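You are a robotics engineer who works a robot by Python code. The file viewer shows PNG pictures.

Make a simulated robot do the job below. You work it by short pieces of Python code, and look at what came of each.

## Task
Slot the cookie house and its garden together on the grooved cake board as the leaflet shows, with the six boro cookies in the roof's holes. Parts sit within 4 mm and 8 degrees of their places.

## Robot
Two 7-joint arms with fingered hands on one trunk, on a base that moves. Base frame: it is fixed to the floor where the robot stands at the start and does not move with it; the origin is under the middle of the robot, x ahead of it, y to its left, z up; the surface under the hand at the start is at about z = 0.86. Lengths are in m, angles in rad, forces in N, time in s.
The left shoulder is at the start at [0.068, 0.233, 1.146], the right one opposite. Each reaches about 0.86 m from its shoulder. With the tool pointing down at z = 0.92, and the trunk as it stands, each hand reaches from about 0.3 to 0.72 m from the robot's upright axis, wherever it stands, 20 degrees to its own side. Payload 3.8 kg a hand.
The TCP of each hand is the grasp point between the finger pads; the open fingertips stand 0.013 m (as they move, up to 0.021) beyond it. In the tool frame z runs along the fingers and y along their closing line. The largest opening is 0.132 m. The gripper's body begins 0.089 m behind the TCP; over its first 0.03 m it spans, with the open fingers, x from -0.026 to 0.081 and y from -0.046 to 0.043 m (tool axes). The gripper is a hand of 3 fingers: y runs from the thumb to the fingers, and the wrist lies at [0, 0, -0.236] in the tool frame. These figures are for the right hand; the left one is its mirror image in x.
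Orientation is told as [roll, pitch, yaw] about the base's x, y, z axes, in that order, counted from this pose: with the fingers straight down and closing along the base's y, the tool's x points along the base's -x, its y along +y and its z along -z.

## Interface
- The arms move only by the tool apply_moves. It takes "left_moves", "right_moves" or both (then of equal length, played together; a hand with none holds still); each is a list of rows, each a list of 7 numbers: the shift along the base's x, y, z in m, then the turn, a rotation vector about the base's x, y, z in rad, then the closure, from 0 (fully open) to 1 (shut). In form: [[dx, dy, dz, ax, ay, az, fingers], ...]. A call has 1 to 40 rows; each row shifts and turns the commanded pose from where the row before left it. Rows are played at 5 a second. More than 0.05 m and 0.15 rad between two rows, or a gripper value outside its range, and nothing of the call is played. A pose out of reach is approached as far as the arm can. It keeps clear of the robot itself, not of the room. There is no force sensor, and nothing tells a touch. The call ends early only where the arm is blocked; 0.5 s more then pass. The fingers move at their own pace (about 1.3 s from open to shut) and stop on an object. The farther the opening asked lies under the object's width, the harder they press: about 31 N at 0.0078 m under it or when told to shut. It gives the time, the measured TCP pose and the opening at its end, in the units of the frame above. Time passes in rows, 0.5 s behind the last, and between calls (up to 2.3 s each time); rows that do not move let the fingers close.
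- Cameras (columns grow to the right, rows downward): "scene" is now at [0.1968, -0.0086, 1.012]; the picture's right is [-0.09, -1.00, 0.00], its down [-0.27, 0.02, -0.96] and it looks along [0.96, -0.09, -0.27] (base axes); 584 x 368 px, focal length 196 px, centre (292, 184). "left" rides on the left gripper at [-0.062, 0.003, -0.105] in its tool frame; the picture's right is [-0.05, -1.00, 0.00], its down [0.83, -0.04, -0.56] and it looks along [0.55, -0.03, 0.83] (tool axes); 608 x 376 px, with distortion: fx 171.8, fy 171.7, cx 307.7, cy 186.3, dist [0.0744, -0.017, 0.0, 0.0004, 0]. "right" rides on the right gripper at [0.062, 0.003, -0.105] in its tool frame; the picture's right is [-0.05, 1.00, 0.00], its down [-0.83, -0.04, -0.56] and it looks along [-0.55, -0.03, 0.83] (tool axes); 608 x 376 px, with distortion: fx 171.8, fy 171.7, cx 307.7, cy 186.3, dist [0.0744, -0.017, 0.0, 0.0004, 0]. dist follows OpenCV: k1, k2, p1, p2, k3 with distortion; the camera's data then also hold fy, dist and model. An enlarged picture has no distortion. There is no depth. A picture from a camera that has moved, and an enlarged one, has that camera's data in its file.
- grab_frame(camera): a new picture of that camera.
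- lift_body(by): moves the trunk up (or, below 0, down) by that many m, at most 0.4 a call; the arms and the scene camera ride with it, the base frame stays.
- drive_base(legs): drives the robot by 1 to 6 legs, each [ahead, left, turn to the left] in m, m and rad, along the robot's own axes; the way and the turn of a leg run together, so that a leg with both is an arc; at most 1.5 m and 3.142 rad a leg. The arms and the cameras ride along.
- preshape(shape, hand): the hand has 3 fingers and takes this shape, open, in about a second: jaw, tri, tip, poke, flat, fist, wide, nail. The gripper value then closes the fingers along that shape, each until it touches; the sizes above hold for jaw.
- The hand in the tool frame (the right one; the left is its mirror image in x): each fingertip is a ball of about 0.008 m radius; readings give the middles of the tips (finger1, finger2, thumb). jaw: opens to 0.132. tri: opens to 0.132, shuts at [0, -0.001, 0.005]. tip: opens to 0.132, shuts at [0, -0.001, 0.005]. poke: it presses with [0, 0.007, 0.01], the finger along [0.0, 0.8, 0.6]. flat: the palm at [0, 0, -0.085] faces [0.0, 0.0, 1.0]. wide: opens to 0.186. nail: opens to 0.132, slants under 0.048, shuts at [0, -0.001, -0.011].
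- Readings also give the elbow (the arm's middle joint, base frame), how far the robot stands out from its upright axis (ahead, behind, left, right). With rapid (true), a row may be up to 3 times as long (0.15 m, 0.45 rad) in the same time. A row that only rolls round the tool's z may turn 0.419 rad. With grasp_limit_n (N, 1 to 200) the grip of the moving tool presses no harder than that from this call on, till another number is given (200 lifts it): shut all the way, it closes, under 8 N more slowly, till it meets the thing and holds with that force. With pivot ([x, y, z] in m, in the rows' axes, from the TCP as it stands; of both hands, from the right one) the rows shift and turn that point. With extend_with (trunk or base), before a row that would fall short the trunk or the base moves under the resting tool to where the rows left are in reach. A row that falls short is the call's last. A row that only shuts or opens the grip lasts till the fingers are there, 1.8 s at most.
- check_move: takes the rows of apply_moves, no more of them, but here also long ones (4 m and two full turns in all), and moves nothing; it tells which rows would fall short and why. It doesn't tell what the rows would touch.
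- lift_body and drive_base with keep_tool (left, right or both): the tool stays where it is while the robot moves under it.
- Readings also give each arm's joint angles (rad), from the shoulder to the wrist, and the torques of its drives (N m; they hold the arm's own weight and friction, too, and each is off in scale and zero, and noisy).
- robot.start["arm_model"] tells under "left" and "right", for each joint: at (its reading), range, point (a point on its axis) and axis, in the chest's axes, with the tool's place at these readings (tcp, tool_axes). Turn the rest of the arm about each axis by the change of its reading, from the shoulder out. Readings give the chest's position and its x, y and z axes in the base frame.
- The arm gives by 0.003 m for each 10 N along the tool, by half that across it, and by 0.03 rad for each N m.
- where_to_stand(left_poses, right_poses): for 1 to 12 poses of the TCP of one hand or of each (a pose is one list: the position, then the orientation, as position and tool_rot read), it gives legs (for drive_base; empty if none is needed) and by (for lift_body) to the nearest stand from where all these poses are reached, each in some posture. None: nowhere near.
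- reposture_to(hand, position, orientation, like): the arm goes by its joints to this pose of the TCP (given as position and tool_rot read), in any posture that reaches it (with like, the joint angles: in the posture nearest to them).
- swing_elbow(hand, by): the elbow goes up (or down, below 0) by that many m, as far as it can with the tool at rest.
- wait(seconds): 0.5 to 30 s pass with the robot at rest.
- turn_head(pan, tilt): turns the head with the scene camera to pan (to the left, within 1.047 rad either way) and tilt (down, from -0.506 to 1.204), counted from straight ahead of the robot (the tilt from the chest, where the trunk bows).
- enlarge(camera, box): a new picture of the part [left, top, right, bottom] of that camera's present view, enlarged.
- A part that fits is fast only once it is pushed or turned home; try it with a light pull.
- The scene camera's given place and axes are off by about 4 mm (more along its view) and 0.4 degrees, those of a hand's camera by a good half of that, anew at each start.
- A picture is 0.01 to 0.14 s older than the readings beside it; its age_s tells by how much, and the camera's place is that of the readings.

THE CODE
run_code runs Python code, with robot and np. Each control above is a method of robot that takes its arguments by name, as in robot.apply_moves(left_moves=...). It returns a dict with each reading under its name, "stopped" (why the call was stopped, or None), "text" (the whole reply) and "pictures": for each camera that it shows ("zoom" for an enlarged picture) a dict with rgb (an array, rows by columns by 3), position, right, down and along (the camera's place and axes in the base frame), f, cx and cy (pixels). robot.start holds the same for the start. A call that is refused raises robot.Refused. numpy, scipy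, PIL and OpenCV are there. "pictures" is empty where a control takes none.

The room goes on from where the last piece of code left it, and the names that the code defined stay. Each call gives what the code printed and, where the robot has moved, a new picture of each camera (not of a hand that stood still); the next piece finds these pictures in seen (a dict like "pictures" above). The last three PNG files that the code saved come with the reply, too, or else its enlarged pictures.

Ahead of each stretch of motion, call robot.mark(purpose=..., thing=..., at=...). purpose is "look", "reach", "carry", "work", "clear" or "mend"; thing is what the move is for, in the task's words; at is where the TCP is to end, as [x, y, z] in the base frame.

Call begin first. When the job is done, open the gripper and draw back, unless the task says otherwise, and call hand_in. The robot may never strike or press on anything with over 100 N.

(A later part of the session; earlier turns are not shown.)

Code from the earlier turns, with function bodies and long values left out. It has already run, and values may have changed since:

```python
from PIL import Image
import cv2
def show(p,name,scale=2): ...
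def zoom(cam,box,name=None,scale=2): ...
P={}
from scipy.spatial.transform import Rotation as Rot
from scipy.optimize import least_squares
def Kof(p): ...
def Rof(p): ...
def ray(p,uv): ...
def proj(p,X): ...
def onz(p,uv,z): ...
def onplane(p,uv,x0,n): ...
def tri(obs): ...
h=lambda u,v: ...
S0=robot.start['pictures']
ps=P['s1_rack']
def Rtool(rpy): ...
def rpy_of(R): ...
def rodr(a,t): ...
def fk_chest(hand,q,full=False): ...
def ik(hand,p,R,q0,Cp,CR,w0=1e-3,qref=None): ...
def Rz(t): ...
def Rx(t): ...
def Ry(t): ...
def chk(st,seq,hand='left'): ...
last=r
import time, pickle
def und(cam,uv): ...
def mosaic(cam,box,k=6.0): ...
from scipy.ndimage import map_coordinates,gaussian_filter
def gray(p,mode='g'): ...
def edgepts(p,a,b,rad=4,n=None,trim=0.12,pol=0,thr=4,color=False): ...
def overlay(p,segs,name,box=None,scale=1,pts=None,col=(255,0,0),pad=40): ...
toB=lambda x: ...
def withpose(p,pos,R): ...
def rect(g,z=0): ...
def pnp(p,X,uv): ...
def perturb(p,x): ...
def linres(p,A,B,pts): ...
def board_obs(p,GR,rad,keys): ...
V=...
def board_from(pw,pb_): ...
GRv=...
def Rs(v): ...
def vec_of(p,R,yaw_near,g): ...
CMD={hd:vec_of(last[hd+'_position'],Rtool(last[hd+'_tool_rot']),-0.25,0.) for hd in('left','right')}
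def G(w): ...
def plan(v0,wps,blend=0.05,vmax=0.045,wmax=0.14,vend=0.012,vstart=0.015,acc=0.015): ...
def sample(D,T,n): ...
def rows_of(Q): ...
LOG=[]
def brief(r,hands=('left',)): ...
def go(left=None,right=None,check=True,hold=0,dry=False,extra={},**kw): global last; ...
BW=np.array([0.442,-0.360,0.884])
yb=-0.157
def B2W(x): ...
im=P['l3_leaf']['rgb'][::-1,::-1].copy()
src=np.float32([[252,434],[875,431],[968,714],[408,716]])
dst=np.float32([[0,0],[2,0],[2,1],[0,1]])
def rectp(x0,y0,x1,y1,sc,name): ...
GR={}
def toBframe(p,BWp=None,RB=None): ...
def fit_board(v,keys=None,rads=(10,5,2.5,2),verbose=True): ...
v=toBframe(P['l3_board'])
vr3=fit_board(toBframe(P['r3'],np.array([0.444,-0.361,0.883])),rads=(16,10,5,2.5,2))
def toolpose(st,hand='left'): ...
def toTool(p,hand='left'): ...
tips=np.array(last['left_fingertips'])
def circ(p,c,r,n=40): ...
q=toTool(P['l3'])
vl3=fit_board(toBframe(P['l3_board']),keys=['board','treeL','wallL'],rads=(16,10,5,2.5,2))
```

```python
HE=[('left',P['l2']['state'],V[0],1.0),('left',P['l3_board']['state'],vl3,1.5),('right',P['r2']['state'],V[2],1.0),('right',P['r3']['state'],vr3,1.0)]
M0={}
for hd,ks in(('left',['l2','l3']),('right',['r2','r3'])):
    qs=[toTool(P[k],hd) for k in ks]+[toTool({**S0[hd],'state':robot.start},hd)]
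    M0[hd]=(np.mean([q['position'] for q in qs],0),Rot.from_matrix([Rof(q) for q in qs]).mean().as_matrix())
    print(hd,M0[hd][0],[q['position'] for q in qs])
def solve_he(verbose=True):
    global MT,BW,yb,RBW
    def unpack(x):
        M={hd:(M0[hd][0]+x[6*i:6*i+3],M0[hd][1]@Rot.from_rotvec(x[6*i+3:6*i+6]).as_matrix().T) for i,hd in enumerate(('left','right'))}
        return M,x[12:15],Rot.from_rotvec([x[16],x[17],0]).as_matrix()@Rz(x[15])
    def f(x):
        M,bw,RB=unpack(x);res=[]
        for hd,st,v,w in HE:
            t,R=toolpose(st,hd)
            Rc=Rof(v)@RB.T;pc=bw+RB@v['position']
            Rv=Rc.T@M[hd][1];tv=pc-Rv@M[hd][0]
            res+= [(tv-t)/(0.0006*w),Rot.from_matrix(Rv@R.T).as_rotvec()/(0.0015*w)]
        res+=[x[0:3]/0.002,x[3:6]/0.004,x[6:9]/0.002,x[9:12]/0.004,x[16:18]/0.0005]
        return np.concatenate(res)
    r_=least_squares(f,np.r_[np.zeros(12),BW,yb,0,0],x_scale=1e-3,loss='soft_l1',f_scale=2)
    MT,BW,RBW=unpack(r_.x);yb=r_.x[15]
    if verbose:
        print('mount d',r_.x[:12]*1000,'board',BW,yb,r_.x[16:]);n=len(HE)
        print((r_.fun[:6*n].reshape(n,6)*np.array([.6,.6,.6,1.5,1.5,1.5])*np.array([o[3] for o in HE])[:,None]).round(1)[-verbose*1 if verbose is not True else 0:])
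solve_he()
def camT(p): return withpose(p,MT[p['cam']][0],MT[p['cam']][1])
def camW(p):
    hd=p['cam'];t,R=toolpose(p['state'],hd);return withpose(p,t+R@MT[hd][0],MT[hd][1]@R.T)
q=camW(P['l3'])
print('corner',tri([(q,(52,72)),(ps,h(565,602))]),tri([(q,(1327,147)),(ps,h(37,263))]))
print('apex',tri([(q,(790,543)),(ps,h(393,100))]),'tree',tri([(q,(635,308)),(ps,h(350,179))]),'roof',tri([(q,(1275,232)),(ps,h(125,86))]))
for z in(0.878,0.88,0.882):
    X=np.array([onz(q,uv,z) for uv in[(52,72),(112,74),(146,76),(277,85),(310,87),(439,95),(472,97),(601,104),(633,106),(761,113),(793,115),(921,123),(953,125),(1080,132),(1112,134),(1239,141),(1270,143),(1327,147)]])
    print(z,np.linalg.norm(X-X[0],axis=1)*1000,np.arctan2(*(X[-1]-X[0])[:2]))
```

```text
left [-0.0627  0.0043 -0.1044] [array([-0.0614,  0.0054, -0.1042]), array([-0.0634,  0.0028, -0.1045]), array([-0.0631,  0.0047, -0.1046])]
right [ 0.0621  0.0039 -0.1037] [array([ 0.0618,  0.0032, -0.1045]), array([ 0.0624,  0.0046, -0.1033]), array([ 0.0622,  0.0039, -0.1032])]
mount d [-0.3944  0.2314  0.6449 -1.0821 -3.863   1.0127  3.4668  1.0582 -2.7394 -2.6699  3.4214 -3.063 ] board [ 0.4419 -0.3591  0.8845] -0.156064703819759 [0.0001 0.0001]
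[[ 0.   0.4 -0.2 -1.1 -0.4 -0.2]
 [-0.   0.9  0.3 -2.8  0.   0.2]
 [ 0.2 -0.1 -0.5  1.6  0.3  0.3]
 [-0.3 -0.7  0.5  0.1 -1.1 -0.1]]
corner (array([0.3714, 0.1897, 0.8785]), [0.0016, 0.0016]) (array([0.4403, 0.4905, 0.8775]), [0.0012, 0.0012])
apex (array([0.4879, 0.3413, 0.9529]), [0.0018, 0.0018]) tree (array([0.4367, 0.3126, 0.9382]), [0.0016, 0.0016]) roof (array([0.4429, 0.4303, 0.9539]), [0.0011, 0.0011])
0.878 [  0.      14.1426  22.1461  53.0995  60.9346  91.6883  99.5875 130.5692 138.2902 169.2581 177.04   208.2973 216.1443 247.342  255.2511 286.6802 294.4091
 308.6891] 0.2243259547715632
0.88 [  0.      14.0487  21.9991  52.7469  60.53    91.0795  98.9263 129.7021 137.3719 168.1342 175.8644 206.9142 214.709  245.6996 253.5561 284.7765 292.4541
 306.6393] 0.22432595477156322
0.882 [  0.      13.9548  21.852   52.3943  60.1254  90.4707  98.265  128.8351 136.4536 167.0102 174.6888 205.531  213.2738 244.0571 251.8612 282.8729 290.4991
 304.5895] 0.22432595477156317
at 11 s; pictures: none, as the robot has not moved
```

```python
def B2Wcam(v): return withpose(v,BW+RBW@v['position'],Rof(v)@RBW.T)
tr=B2Wcam(V[1]);gv=P['s2']
SE=(Rof(gv)@(tr['position']-gv['position']),Rof(tr)@Rof(gv).T);print(SE[0],Rot.from_matrix(SE[1]).as_rotvec())
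def camS(p): return withpose(p,np.array(p['position'])+Rof(p).T@SE[0],SE[1]@Rof(p))
def half(p):
    q=dict(p);q['cx']=p['cx']-0.5;q['cy']=p['cy']-0.5;return q
hh=lambda u,v:((u+0.5)/2-0.5,(v+0.5)/2-0.5)
sa,sb,sc,sr=[camS(half(P[k])) for k in('s1_a','s1_b','s1_c','s1_rack')]
l0=camW({**half(P['l0_rack']),'cam':'left','state':robot.start});r0=camW({**half(P['r0_rack']),'cam':'right','state':robot.start});l3=camW(P['l3'])
print('corner',tri([(l3,(52,72)),(sr,hh(565,602)),(l0,hh(1090,588)),(r0,hh(697,66))]))
print('corner2',tri([(l3,(1327,147)),(sr,hh(37,263))]))
print('g1',tri([(l3,(146,76)),(sb,hh(314,683))]),tri([(l3,(277,85)),(sb,hh(159,582))]),tri([(l3,(310,87)),(sb,hh(123,560))]))
print('apex',tri([(l3,(790,543)),(sa,hh(634,186)),(l0,hh(537,298))]),'tree',tri([(l3,(635,308)),(sa,hh(554,331)),(l0,hh(711,455))]),'roof',tri([(l3,(1275,232)),(sa,hh(132,156)),(l0,hh(350,428))]))
print('wall near',tri([(l3,(454,182)),(sb,hh(80,110)),(l0,hh(836,525))]),'far',tri([(l3,(429,688)),(sb,hh(633,4)),(l0,hh(805,195))]))
```

```text
[ 0.0014  0.0001 -0.001 ] [-0.0021 -0.0016  0.0081]
corner (array([0.3709, 0.1864, 0.8736]), [0.0011, 0.0056, 0.0021, 0.0069])
corner2 (array([0.4412, 0.4898, 0.8771]), [0.0001, 0.0001])
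g1 (array([0.3769, 0.2101, 0.8781]), [0.0002, 0.0002]) (array([0.3839, 0.2403, 0.8782]), [0.0004, 0.0004]) (array([0.3856, 0.248 , 0.8781]), [0.0005, 0.0005])
apex (array([0.4875, 0.3399, 0.9538]), [0.0012, 0.0006, 0.0008]) tree (array([0.4372, 0.3117, 0.9389]), [0.0007, 0.0005, 0.0002]) roof (array([0.4427, 0.4293, 0.9549]), [0.0009, 0.0006, 0.0003])
wall near (array([0.4092, 0.2777, 0.9284]), [0.0, 0.0005, 0.0005]) far (array([0.5213, 0.2526, 0.9289]), [0.0005, 0.0004, 0.0002])
at 11 s; pictures: none, as the robot has not moved
```

```python
X=np.array([onz(l3,uv,0.878) for uv in[(52,72),(112,74),(146,76),(277,85),(310,87),(439,95),(472,97),(601,104),(633,106),(761,113),(793,115),(921,123),(953,125),(1080,132),(1112,134),(1239,141),(1270,143),(1327,147)]])
Y=np.array([onz(l3,uv,0.878) for uv in[(439,95),(414,700),(410,868)]]);print(np.arctan2(*(Y[-1]-Y[0])[1::-1]))
yr=-0.2243;KW=X[0].copy();W2K=lambda x:Rz(-yr)@(np.array(x)-KW);K2W=lambda x:KW+Rz(yr)@np.array(x,float)
print(KW,np.array([W2K(x)[1] for x in X])*1000)
n_r=Rz(yr)@[0,1,0]
def face(p,pts,row,off=-0.003):
    return np.array([W2K(onplane(p,hh(*uv),K2W([0,0.018+0.039*row+off,0]),n_r))[[0,2]] for uv in pts])*1000
np.set_printoptions(precision=1)
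print('wall',face(sb,[(90,114),(90,443),(156,100),(167,111),(168,270),(207,262),(208,103),(220,91),(545,22),(555,30),(552,177),(583,171),(588,24),(597,14),(644,7),(633,285)],2).T)
print('wall2',face(sc,[(41,208),(75,200),(333,147),(339,272),(361,266),(365,145),(413,134),(405,300)],3).T)
print('gable',face(sa,[(358,443),(360,642),(417,393),(402,332),(433,305),(447,310),(470,346),(640,187),(797,293),(815,252),(836,250),(851,265),(425,550),(461,545),(426,620),(645,283),(643,380),(607,333),(682,326)],4).T)
print('gable2',face(sa,[(802,135),(924,222),(947,192),(962,193),(976,207),(962,253),(1002,286),(1001,312),(808,209),(768,250),(844,247)],5).T)
print('roof',face(sa,[(140,160),(153,535),(673,114),(238,356),(277,352),(279,416),(241,422),(395,243),(462,238),(428,204),(430,279),(311,432),(340,466)],6).T)
print('roof2',face(sa,[(366,115),(805,80)],7).T)
print('treeA',face(sb,[(222,548),(222,520),(272,392),(250,394),(297,257),(279,258),(313,167),(339,163),(351,175),(352,342),(392,333),(394,160),(404,146),(430,141),(455,218),(441,221),(478,333),(457,338),(494,428)],1).T)
print('treeA2',face(sc,[(641,221),(675,225),(673,356),(698,352),(703,220),(728,210),(739,268),(748,362),(751,435),(613,402),(635,292)],1).T)
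print('treeB',face(sa,[(553,335),(572,332),(486,543),(502,540),(459,656),(479,652),(450,720),(546,607),(578,603),(546,697)],3).T)
print('treeB2',face(sc,[(502,127),(520,125),(449,301),(552,279),(561,363),(562,413),(485,362),(513,356),(482,436),(511,428)],2).T)
print('man',face(sb,[(755,92),(799,150),(703,170),(706,236),(792,213),(812,285),(675,330),(700,390),(797,352)],1).T)
print('door',face(sb,[(968,194),(1021,262),(898,290),(892,484),(1008,438)],0).T)
print('fence',face(sb,[(392,555),(388,690),(437,470),(477,524),(521,443),(560,495),(602,413),(640,468),(679,387),(714,441),(752,362),(780,420),(775,540)],0).T)
print('fence2',face(sc,[(755,513),(750,600),(787,443),(971,382),(985,428),(977,520)],0).T)
np.set_printoptions(precision=4)
```

```text
-0.21788505780339237
[0.3724 0.1883 0.878 ] [  0.      14.1395  22.1442  53.0995  60.9346  91.6883  99.5875 130.5691 138.2902 169.258  177.0399 208.2973 216.1443 247.342  255.2511 286.6801 294.409
 308.6891]
wall [[ 15.6  15.5  27.1  29.1  29.5  36.7  36.6  38.8 106.3 108.7 109.4 116.8 116.5 118.6 130.1 130.6]
 [ 50.8   1.   50.9  49.   24.6  24.4  49.   50.4  51.5  49.8  24.3  24.   49.7  51.2  50.8   0.7]]
wall2 [[108.6 116.8 185.9 189.6 196.2 195.5 210.2 210.7]
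 [ 48.5  48.9  50.7  24.6  24.8  50.   50.6  15.4]]
gable [[ 19.   18.5  30.6  27.9  34.   36.8  41.3  77.6 114.8 119.1 124.4 128.3  31.6  38.9  31.6  78.7  78.3  70.3  87.2]
 [ 36.9   1.4  44.   55.1  59.   57.8  50.9  75.7  51.7  59.3  59.2  55.8  15.5  15.1   2.6  57.8  39.6  49.5  48.7]]
gable2 [[147.3 182.9 189.7 194.3 198.7 194.8 207.8 207.7 149.3 138.5 159.6]
 [ 75.7  53.5  59.6  59.   55.4  45.2  36.   29.9  59.6  51.8  50.2]]
roof [[ 15.2  14.7 141.8  34.3  42.8  42.9  34.4  70.4  86.6  78.4  78.6  50.   56.4]
 [ 76.3   1.3  76.5  35.1  34.8  21.5  21.5  54.4  53.8  61.9  45.9  17.    8.7]]
roof2 [[ 85.5 211.9]
 [ 76.   76.3]]
treeA [[ 9.9  9.8 17.9 14.2 21.8 18.8 24.3 28.7 30.9 31.7 38.9 38.5 40.2 44.9 50.1 47.4 55.2 51.2 59. ]
 [ 1.7  5.6 21.5 22.1 39.3 39.8 51.2 50.9 48.9 25.3 24.9 49.6 51.3 51.2 39.2 39.3 21.2 21.4  5.9]]
treeA2 [[174.4 184.4 187.  194.6 192.8 200.2 205.3 210.8 213.9 170.3 174.2]
 [ 52.3  50.2  26.4  25.8  50.   50.7  39.5  21.1   6.7  21.1  39.9]]
treeB [[33.1 36.8 20.3 23.3 15.1 18.8 13.3 31.5 37.7 31.4]
 [61.  61.  29.  28.9 11.3 11.2  1.  16.1 15.5  0.7]]
treeB2 [[187.1 192.5 174.8 205.6 210.3 211.8 186.6 195.  187.1 195.9]
 [ 60.8  60.6  29.5  29.1  11.5   1.   15.8  15.5   1.1   1. ]]
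man [[112.5 124.  101.4 102.9 123.2 129.4  96.9 103.4 126.6]
 [ 47.3  36.   36.8  26.1  25.8  12.5  12.2   0.9   1.7]]
door [[111.9 126.3  97.2  99.  126.6]
 [ 41.3  28.2  30.2   1.    0.8]]
fence [[ 4.5  4.4 11.2 18.  24.8 31.9 38.8 46.2 52.8 60.2 66.9 73.4 73.9]
 [17.9  0.9 26.6 17.9 26.4 17.8 26.8 17.5 26.8 17.5 26.8 17.1 -0.2]]
fence2 [[151.2 152.  158.4 213.8 220.4 221.1]
 [ 17.1   2.8  26.9  26.7  17.3   0.6]]
at 11 s; pictures: none, as the robot has not moved
```

```python
a=onz(l3,(454,183),0.929);b=onz(l3,(430,687),0.929);print(a,b,np.linalg.norm(b-a),np.arctan2(*(b-a)[1::-1]))
c=(a+b)/2;yw=np.arctan2(*(b-a)[1::-1])
tgt=[c[0],c[1],0.9255,0,0,yw+np.pi,G(0.02)]
robot.mark(purpose='reach',thing='first side wall',at=[float(x) for x in tgt[:3]])
r=go(left=[tgt],vend=0.006)
P['l4']=mosaic('left',[225,20,400,230]);show(P['l4'],'a.png',1)
```

```text
[0.4094 0.2777 0.929 ] [0.5215 0.2526 0.929 ] 0.11487553125326633 -0.2199568524279257
6 rows; t 12.7 stopped None
left meas [0.4648 0.2651 0.9256 0.0014 0.0017 2.92   0.0196] err mm/mrad [-0.6 -0.   0.1  1.4  1.7 -1.6] q [1.93, 2.262, -1.794, 2.023, -1.382, 1.358, 1.721]
at 13 s; pictures: scene, left, a.png
```

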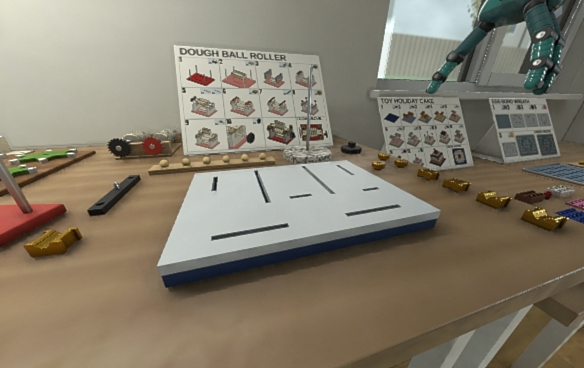

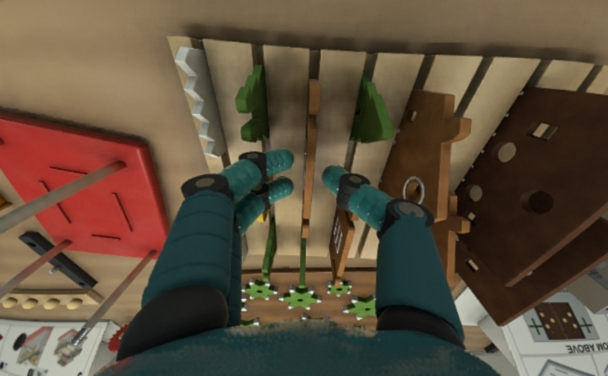

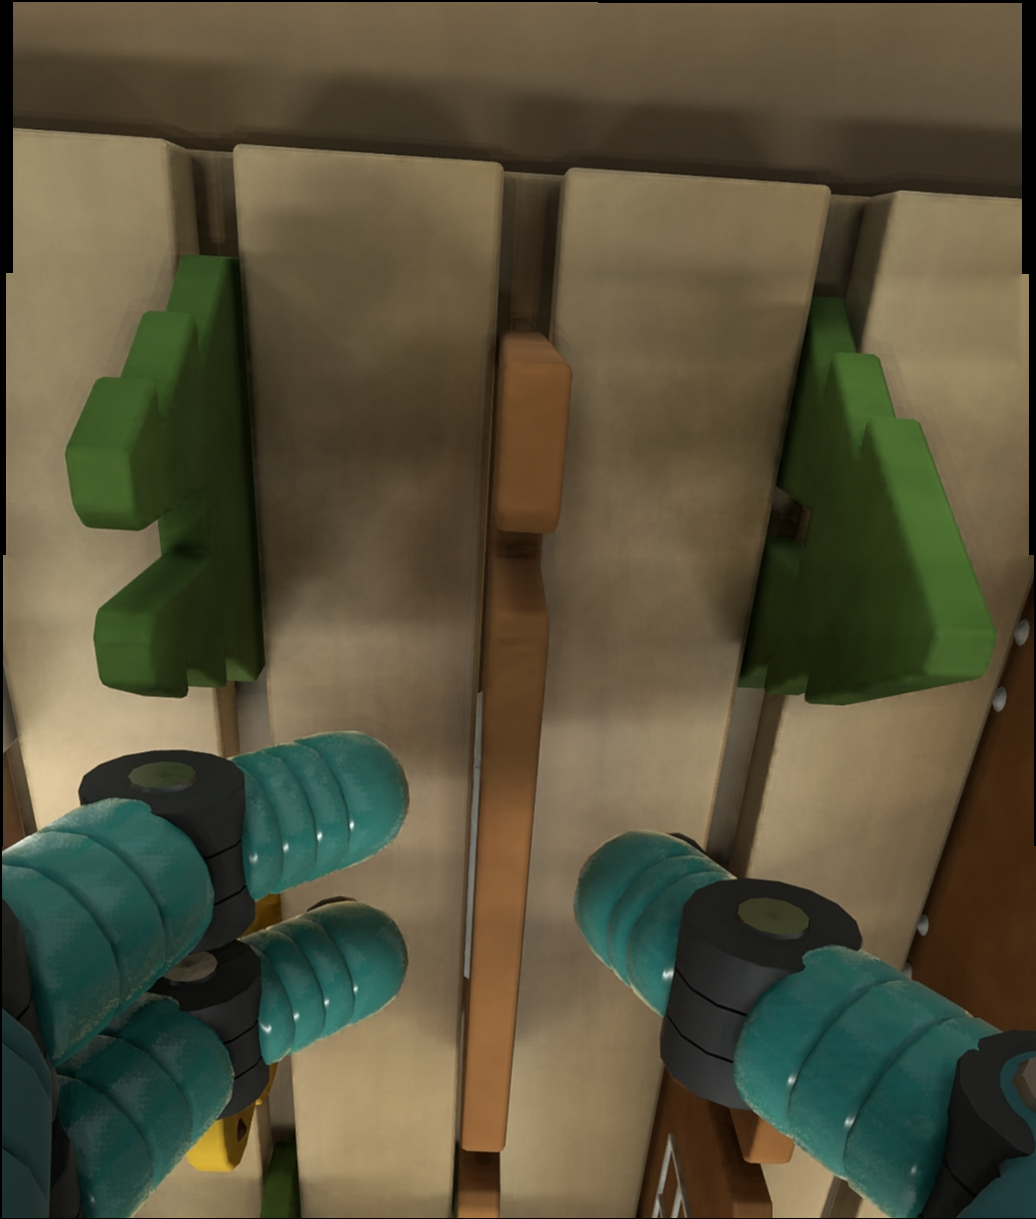

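```python
def mirror(half_):  # outline from the right half, bottom to top, in mm
    hf=[tuple(p) for p in half_];return np.array(hf+[(-x,z) for x,z in hf[::-1] if x>0],float)/1000
PART={}
PART['wall']=dict(o=mirror([(58,0),(58,60),(45.2,60),(43.7,58.5),(43.7,33.7),(36.3,33.7),(36.3,58.5),(34.8,60)]),t=0.006,holes=[],col='brown')
RR=0.0007
def inset(o,r):
    n=len(o);e=np.roll(o,-1,0)-o;e/=np.linalg.norm(e,axis=1)[:,None];A=np.sign((o[:,0]*np.roll(o[:,1],-1)-o[:,1]*np.roll(o[:,0],-1)).sum())
    nr=A*np.stack([-e[:,1],e[:,0]],1);npv=np.roll(nr,1,0);return o+r*(nr+npv)/np.maximum(1+(nr*npv).sum(1),0.3)[:,None]
def prism(part,r=0):
    L=[inset(part['o'],r)]+[inset(hh_,-r) for hh_ in part['holes']];t=part['t']/2-r
    return [(np.c_[o[:,0],np.full(len(o),-t),o[:,1]],np.c_[o[:,0],np.full(len(o),t),o[:,1]]) for o in L]
def xf(T,X): return np.array(X)@T[1].T+T[0]
def mul(A,B): return (A[0]+A[1]@B[0],A[1]@B[1])
def inv(A): return (-A[1].T@A[0],A[1].T)
def dT(T,x): return (T[0]+T[1]@x[:3],T[1]@Rot.from_rotvec(x[3:6]).as_matrix())
def segs_of(part,T):
    S=[]
    for a,b in prism(part):
        S+=[xf(T,np.vstack([a,a[:1]])),xf(T,np.vstack([b,b[:1]]))]
        if len(a)<30: S+=[xf(T,np.array([u,v])) for u,v in zip(a,b)]
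    return S
def maskof(p,part,T,r=0,ss=2):
    H,W=p['rgb'].shape[:2];m=np.zeros((H*ss,W*ss),np.uint8);pr=prism(part,r)
    I=lambda X:np.round(((proj(p,xf(T,X))+0.5)*ss-0.5)*16).astype(np.int32)
    for s_ in(0,1):
        t=np.zeros_like(m);cv2.fillPoly(t,[I(L[s_]) for L in pr],255,8,4);m|=t
    for a,b in pr:
        A,B=I(a),I(b)
        for i in range(len(a)): j=(i+1)%len(a);cv2.fillConvexPoly(m,np.array([A[i],A[j],B[j],B[i]]),255,8,4)
    return m
def hsv(c): return cv2.cvtColor(np.clip(c,0,255).astype(np.uint8).reshape(1,-1,3),cv2.COLOR_RGB2HSV)[0].astype(float)
def iscol(c,col):
    H,S,Vv=hsv(c).T
    if col=='brown': return (H>5)&(H<17)&(S>110)&(Vv>25)
    if col=='dark': return ((H<16)|(H>172))&(S>50)&(Vv<140)
    if col=='green': return (H>36)&(H<66)&(S>80)
    if col=='pink': return ((H>160)|(H<3))&(S>70)
    if col=='yellow': return (H>16)&(H<30)&(S>165)
    if col=='white': return (S<45)&(Vv>70)
    if col=='teal': return (H>72)&(H<110)&(S>60)
def sil_samples(p,part,T,step=7,r=None):
    r=RR if r is None else r
    m=maskof(p,part,T,r);H,W=p['rgb'].shape[:2];E=[]
    for a,b in prism(part,r):
        n=len(a)
        for i in range(n): j=(i+1)%n;E+=[(a[i],a[j]),(b[i],b[j]),(a[i],b[i])]
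    out=[]
    for A,B in E:
        u,v=proj(p,xf(T,[A,B]));L=np.linalg.norm(v-u)
        if L<3 or L>5000: continue
        d=(v-u)/L;nr=np.array([-d[1],d[0]]);n=max(1,int(L/step))
        for t in (np.arange(n)+0.5)/n:
            X=A+(B-A)*t;c=proj(p,xf(T,[X]))[0]
            if not(20<c[0]<W-20 and 20<c[1]<H-20): continue
            g=lambda s_:m[int(round((c[1]+s_*nr[1]+0.5)*2-0.5)),int(round((c[0]+s_*nr[0]+0.5)*2-0.5))]>0
            i1,i2=g(1.2),g(-1.2)
            if i1==i2: continue
            sg=1 if i2 else -1
            rp=r*p['f']/((xf(T,X)-p['position'])@Rof(p)[2])
            if g(sg*(rp*2+3)): continue
            out.append((X,nr*sg,rp))
    return out
def sil_obs(p,part,T,rad,occ=None,thr=2.0):
    Gc=gray(p,'c');ss=np.arange(-rad-4,rad+4.01,0.25);X_=[];N=[];Q=[];Rp=[]
    for X,nr,rp in sil_samples(p,part,T):
        c=proj(p,xf(T,[X]))[0]+nr*rp;d=np.array([nr[1],-nr[0]])
        if occ is not None and occ(xf(T,X),c): continue
        pts=c[None,None]+ss[:,None,None]*nr+np.array([-1.5,0,1.5])[None,:,None]*d
        v=np.stack([map_coordinates(Gc[...,k],[pts[...,1],pts[...,0]],order=1,mode='nearest').mean(1) for k in range(3)],1)
        g=gaussian_filter(np.linalg.norm(np.gradient(v,0.25,axis=0),axis=1)/1.7,1.5)
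        ins=iscol(v,part['col']);teal=iscol(v,'teal')|(v.max(1)<12)
        idx=np.arange(16,len(ss)-16);ok=ins[idx-10]&ins[idx-14]&~teal[idx+10]&~teal[idx+15]&(g[idx]>=g[idx-1])&(g[idx]>=g[idx+1])&(g[idx]>thr)
        if part['col']!='white': ok&=~ins[idx+12]|(np.abs(v[idx+12]-v[idx-12]).max(1)>25)&(rad<3.1)
        if not ok.any(): continue
        i=idx[ok][np.argmax(g[idx[ok]]*(1-0.3*np.abs(ss[idx[ok]])/rad))]
        w=np.clip(g[i-4:i+5]-0.6*g[i],0,None);s_=(w*ss[i-4:i+5]).sum()/w.sum()
        X_.append(X);N.append(nr);Q.append(c+s_*nr);Rp.append(rp)
    return np.array(X_).reshape(-1,3),np.array(N).reshape(-1,2),np.array(Q).reshape(-1,2),np.array(Rp)
def fit_part(views,part,T,rads=(12,6,3,2),sig=(0.004,0.004,0.004,0.05,0.05,0.05),occ=None,verbose=True):
    T0=T;sig=np.array(sig)
    for rad in rads:
        OB=[sil_obs(p,part,T,rad,occ) for p in views]
        def f(x):
            T1=dT(T,x);res=[]
            for p,(X,N,Q,Rp) in zip(views,OB):
                if len(X): res.append(((proj(p,xf(T1,X))-Q)*N).sum(1)+Rp)
            D=mul(inv(T0),T1);res.append(np.r_[D[0],Rot.from_matrix(D[1]).as_rotvec()]/sig*1.0)
            return np.concatenate(res)
        r_=least_squares(f,np.zeros(6),loss='soft_l1',f_scale=max(0.5,rad/6),x_scale=1e-3)
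        if rad<=6: r_=least_squares(f,r_.x,loss='cauchy',f_scale=max(0.5,rad/5),x_scale=1e-3)
        T=dT(T,r_.x)
    J=r_.jac;sd=np.sqrt(np.diag(np.linalg.pinv(J.T@J)))*1.5
    if verbose: print('part fit n',[len(o[0]) for o in OB],'med',np.median(np.abs(r_.fun)).round(2),'sd mm/mrad',(sd*1000).round(2))
    fit_part.OB=OB;return T
def pT(T,name=''): print(name,'pos mm',(T[0]*1000).round(2),'rpy mrad',(Rot.from_matrix(T[1]).as_euler('xyz')*1000).round(1))
def showfit(p,part,T,name,i=None,pad=50,extra=[]):
    return overlay(p,segs_of(part,T)+extra,name,box='auto',scale=None,pts=None if i is None else fit_part.OB[i][2],pad=pad)
Tw=(np.array([c[0],c[1],0.869]),Rz(yw))
l4=camW(P['l4'])
T1=fit_part([l4],PART['wall'],Tw,sig=(0.003,0.003,0.0005,0.002,0.002,0.02));pT(T1,'l4')
showfit(l4,PART['wall'],T1,'a.png',0,pad=130)
TT=toolpose(last);print('top centre in tool',xf(inv(TT),xf(T1,[[0,0,0.06],[0.058,0,0.06]]))*1000)
T2=fit_part([sb],PART['wall'],Tw);pT(T2,'s1');showfit(sb,PART['wall'],T2,'b.png',0)
```

```text
part fit n [239] med 0.28 sd mm/mrad [0.16 0.05 0.8  1.24 2.79 0.61]
l4 pos mm [465.65 264.74 869.11] rpy mrad [   5.7    0.1 -225.8]
top centre in tool [[ 0.9057  0.5047 -3.5093]
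 [58.9051  0.7466 -3.6192]]
part fit n [73] med 0.11 sd mm/mrad [ 2.94  3.54  1.11 13.56  7.7  15.56]
s1 pos mm [467.14 266.96 868.24] rpy mrad [   3.7   -2.1 -227.3]
at 13 s; pictures: a.png, b.png
```

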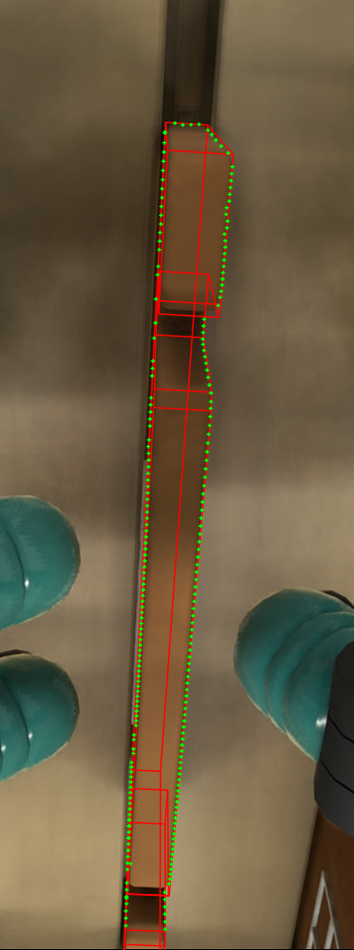

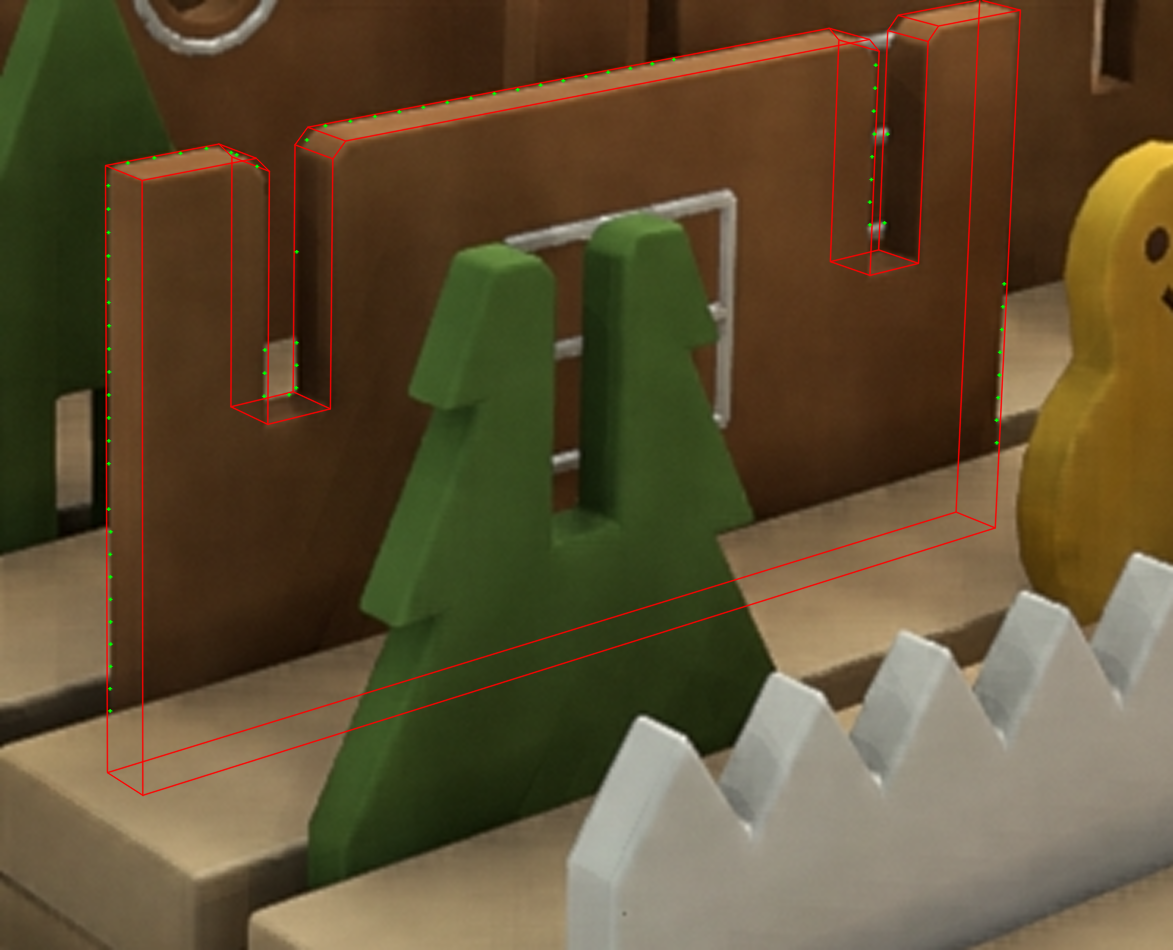

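```python
def grip(val,limit=None,shift=(0,0,0),hand='left',n=1):
    global last
    rows=[[*map(float,shift),0,0,0,float(val)]] if np.any(shift) else []
    rows+=[[0,0,0,0,0,0,float(val)]]*n
    kw={} if limit is None else dict(grasp_limit_n=limit)
    r=robot.apply_moves(**{hand+'_moves':rows},**kw);last=r;CMD[hand][:3]+=shift;CMD[hand][6]=val
    LOG.append(({hd:CMD[hd].copy() for hd in CMD},{a:b for a,b in r.items() if a!='pictures'}))
    brief(r,(hand,));print(r[hand+'_fingertips']);return r
def up(dz,hand='left'):
    v=CMD[hand].copy();v[2]+=dz;return v
r=grip(1.0,20,shift=0.0007*n_r)
robot.mark(purpose='carry',thing='first side wall',at=[float(x) for x in B2W([0.03,0.043,0.049])])
r=go(left=[up(0.03)],vstart=0.004,vend=0.01)
print(r['left_fingertips'])
P['l5']=mosaic('left',[265,30,365,260]);show(P['l5'],'a.png',1)
```

```text
t 14.1 stopped None
left meas [ 0.4652  0.2653  0.9248 -0.0005  0.0022  2.92    0.0018] err mm/mrad [-0.4 -0.5 -0.7 -0.5  2.2 -1.6] q [1.93, 2.26, -1.796, 2.019, -1.381, 1.356, 1.717]
[[-0.0123, 0.0091, 0.0053], [0.0124, 0.0082, 0.0052], [0.0002, -0.0087, 0.0032]]
3 rows; t 15.3 stopped None
left meas [0.4643 0.2663 0.9558 0.0014 0.0017 2.92   0.0019] err mm/mrad [-1.3  0.5  0.3  1.4  1.7 -1.6] q [1.99, 2.281, -1.74, 2.011, -1.358, 1.468, 1.717]
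[[-0.0123, 0.0091, 0.0053], [0.0124, 0.0082, 0.0052], [0.0002, -0.0087, 0.0032]]
at 15 s; pictures: scene, left, a.png
```

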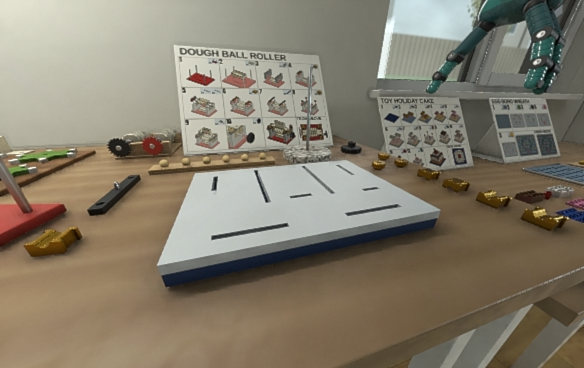

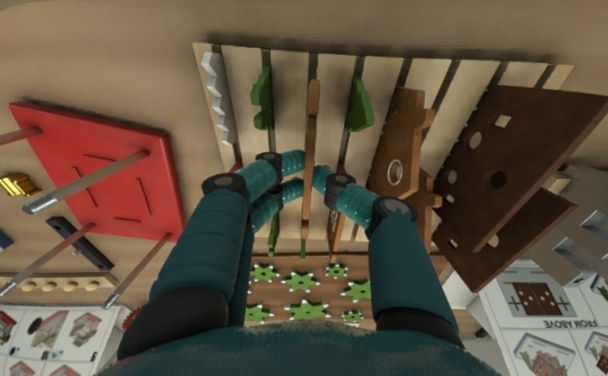

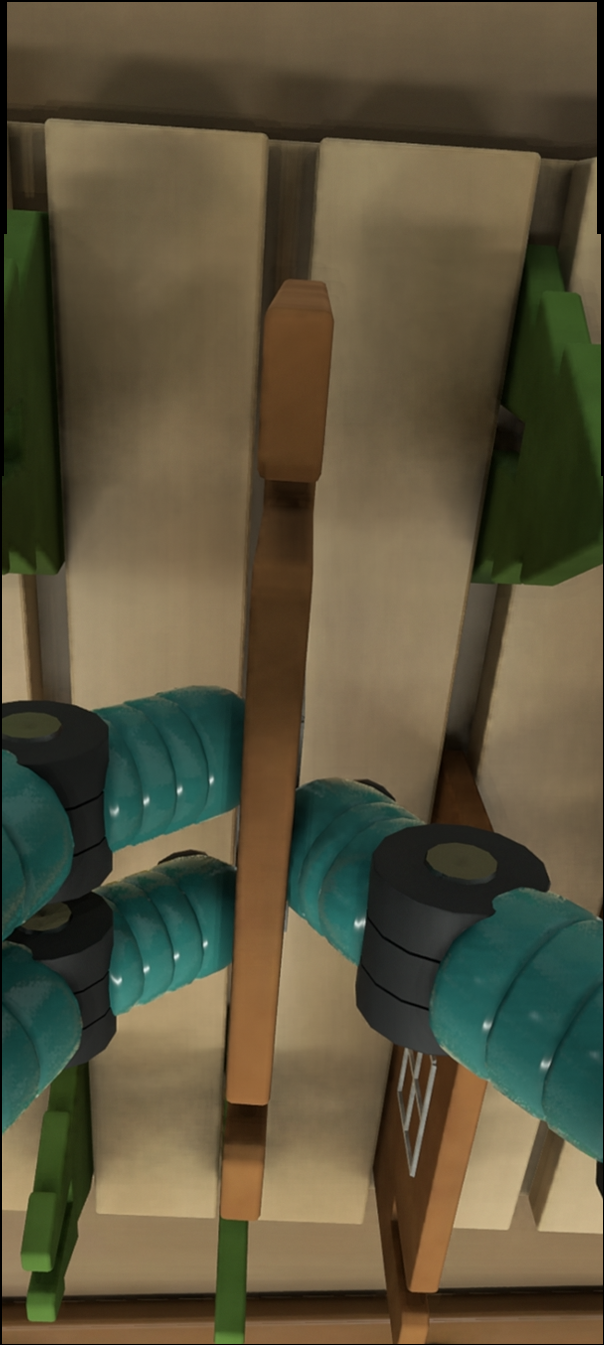

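```python
TH0=mul(inv(TT),T1);pT(TH0,'before')
v5=camT(P['l5'])
TH=fit_part([v5],PART['wall'],TH0,sig=(0.002,0.003,0.001,0.08,0.01,0.03),rads=(20,12,6,3,2));pT(TH,'held')
showfit(v5,PART['wall'],TH,'a.png',0,pad=130)
print(xf(TH,[[0,0,0.06],[0,0,0.052],[0,0,0]])*1000)
```

```text
before pos mm [ 1.02  0.22 56.49] rpy mrad [-3136.9     1.9     4.2]
part fit n [231] med 0.23 sd mm/mrad [0.14 0.04 0.21 0.81 4.53 0.55]
held pos mm [ 0.78  0.64 56.65] rpy mrad [-3134.6    27.3     4.6]
[[-0.8541  1.0527 -3.3272]
 [-0.6356  0.9976  4.6696]
 [ 0.7844  0.6398 56.649 ]]
at 15 s; pictures: a.png
```

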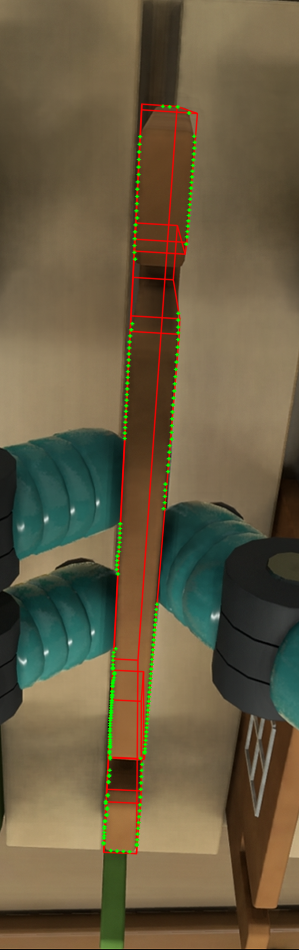

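```python
def fit_pts(obs,T,sig=(0.003,0.004,0.001,0.15,0.02,0.04)):
    def f(x):
        T1=dT(T,x);return np.concatenate([proj(p,xf(T1,[X]))[0]-np.array(uv) for p,X,uv in obs]+[x/np.array(sig)*1.5])
    r_=least_squares(f,np.zeros(6),x_scale=1e-3);print('pts res',r_.fun[:-6].round(1));return dT(T,r_.x)
TH=fit_pts([(v5,[-0.058,0,0.06],(299,316)),(v5,[-0.058,0,0],(305,282)),(v5,[0.058,0,0.06],(240,1219))],TH0);pT(TH)
TH=fit_part([v5],PART['wall'],TH,sig=(0.002,0.003,0.001,0.08,0.01,0.03),rads=(6,3,2));pT(TH,'held')
showfit(v5,PART['wall'],TH,'a.png',0,pad=130)
overlay(v5,segs_of(PART['wall'],TH),'b.png',box=[200,250,400,650],scale=2.3)
print(xf(TH,[[0,0,0.06],[0,0,0.052],[0,0,0]])*1000)
```

```text
pts res [ 0.  -0.  -0.  -0.1 -0.   0.3]
 pos mm [ 1.15 -1.63 57.16] rpy mrad [-3097.3    -3.3     2.3]
part fit n [234] med 0.16 sd mm/mrad [0.37 0.1  0.37 1.81 8.37 0.47]
held pos mm [ 1.2  -1.46 56.81] rpy mrad [-3099.1     7.4     3.7]
[[ 0.7438  1.0836 -3.1392]
 [ 0.8041  0.7443  4.8534]
 [ 1.1955 -1.4612 56.8051]]
at 15 s; pictures: a.png, b.png
```

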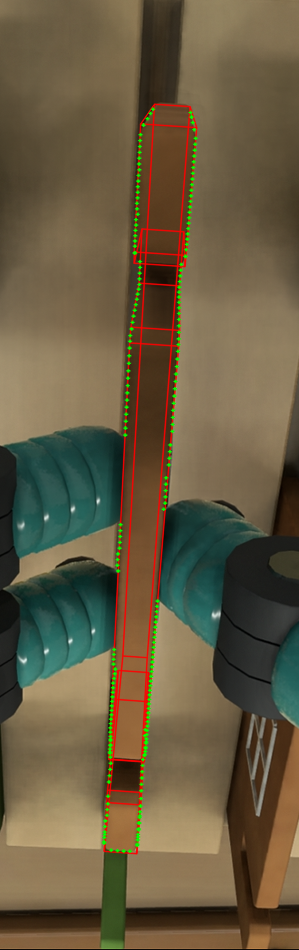

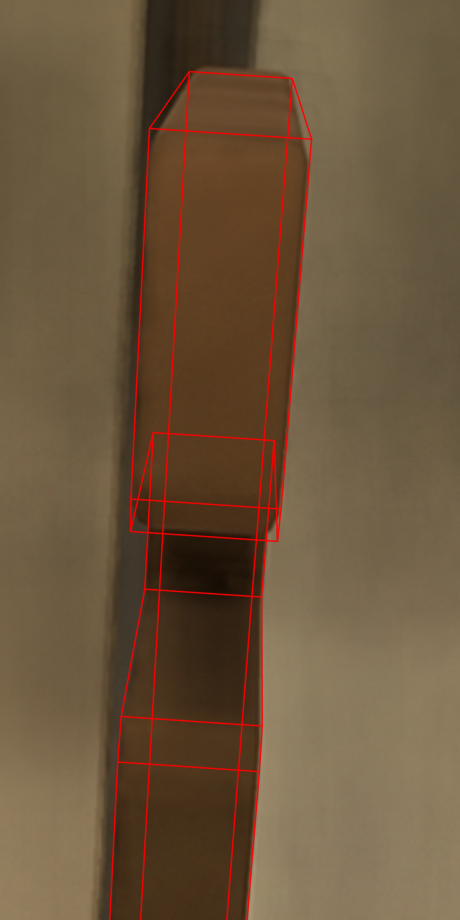

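```python
print('posts',tri([(S0['scene'],(267,170)),(S0['left'],(349,133))]),tri([(S0['scene'],(299,153)),(S0['left'],(415,33))]))
def TB(): return (BW,RBW)
def goalvec(TgB,TH,yaw_near,g=1.0,hand='left'):
    T=mul(mul(TB(),TgB),inv(TH));return vec_of(T[0],T[1],yaw_near,g)
def arc(a,b,zc,z1=None,z2=None,g0=None):
    # from a straight up, over at height zc, straight down to b; turns only up there
    a=np.array(a,float);b=np.array(b,float);z1=zc if z1 is None else z1;z2=zc if z2 is None else z2
    w1=a.copy();w1[2]=z1;w4=b.copy();w4[2]=z2
    if g0 is not None: w1[6]=g0
    w2=w1+(w4-w1)*0.25;w2[2]=zc;w3=w1+(w4-w1)*0.72;w3[2]=zc
    return [w1,w2,w3,w4,b]
Tg=(np.array([0.030,0.043,-0.008+0.008+0.012]),Rz(np.pi))
v=goalvec(Tg,TH,yb);print(v)
wp=arc(CMD['left'],v,1.085,1.06,1.03)
go(left=wp,dry=True)
```

```text
posts (array([ 0.4142, -0.0001,  0.9671]), [0.0001, 0.0001]) (array([ 0.535 , -0.0526,  0.9716]), [0.0011, 0.0011])
[ 0.4789 -0.3223  0.9533  0.0409 -0.0138 -0.1525  1.    ]
27 rows; every row is in reach
left fingertips at the last pose, as now bent (base frame): [[0.491, -0.316, 0.948], [0.468, -0.313, 0.948], [0.477, -0.332, 0.949]]
at 15 s; pictures: scene
```

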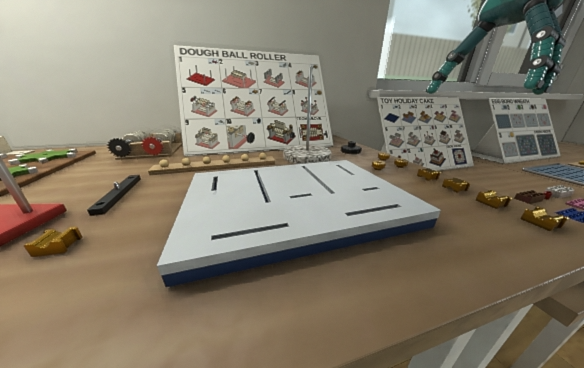

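```python
r=go(left=arc(CMD['left'],v,1.07,1.055,1.02),vend=0.006)
def predB(cam):
    if cam=='scene': return VS
    t,R=toolpose(last,cam);q=withpose(S0[cam],t+R@MT[cam][0],MT[cam][1]@R.T);return toBframe(q,BW,RBW)
def boxof(cam,XB,pad=8):
    q=predB(cam)
    if cam=='scene': q={**q,'f':195.7,'cx':292.,'cy':184.}
    uv=proj(q,XB);return [uv[:,0].min()-pad,uv[:,1].min()-pad,uv[:,0].max()+pad,uv[:,1].max()+pad]
VS=V[1];VR=vr3
def look3(tag,TpB=None,part=None,cams=('left','scene','right'),extra=None):
    global VS,VR
    out={}
    for cam in cams:
        XB=rect(GR['board'])[:4]
        if part is not None: XB=np.vstack([XB]+segs_of(part,TpB))
        if extra is not None: XB=np.vstack([XB,extra])
        if cam=='left':
            bx=boxof(cam,XB,10);bx=[max(bx[0],120),max(bx[1],10),min(bx[2],500),min(bx[3],300)]
        else: bx=boxof(cam,XB,6)
        p=mosaic(cam,bx);P[tag+cam]=p
        q=predB(cam);v=withpose(p,q['position'],Rof(q))
        v=fit_board(v,rads=(14,7,3,2) if cam=='left' else (10,5,2.5,2));out[cam]=v
        if cam=='scene': VS=withpose(VS,v['position'],Rof(v))
        print(cam,'cam shift mm',((v['position']-q['position'])*1000).round(2))
    return out
def partB_pred(TH,hand='left'): return mul(inv(TB()),mul(toolpose(last,hand),TH))
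Tp=partB_pred(TH);pT(Tp,'pred')
t0=time.time();VW=look3('w1',Tp,PART['wall']);print(time.time()-t0)
for (cam,v_),nm in zip(VW.items(),'abc'): overlay(v_,segs_of(PART['wall'],Tp)+[rect(GR[k]) for k in GR],nm+'.png',scale=None)
```

```text
28 rows; t 21.3 stopped None
left meas [ 0.4784 -0.3228  0.9527  0.0382 -0.015  -0.1528  0.0018] err mm/mrad [-0.5 -0.5 -0.6 -2.7 -1.2 -0.3] q [2.044, 0.593, -1.379, 1.592, -1.401, 1.559, -0.037]
pred pos mm [29.69 42.3  11.35] rpy mrad [   2.5    1.6 3141.2]
board fit: med 0.154 inl 457 / 515
left cam shift mm [ 0.68 -0.47  0.15]
board fit: med 0.069 inl 644 / 648
scene cam shift mm [ 0.04 -0.05  0.29]
board fit: med 0.06 inl 478 / 480
right cam shift mm [-0.04 -0.56  0.33]
28.080211400985718
at 21 s; pictures: scene, left, a.png, b.png, c.png
```

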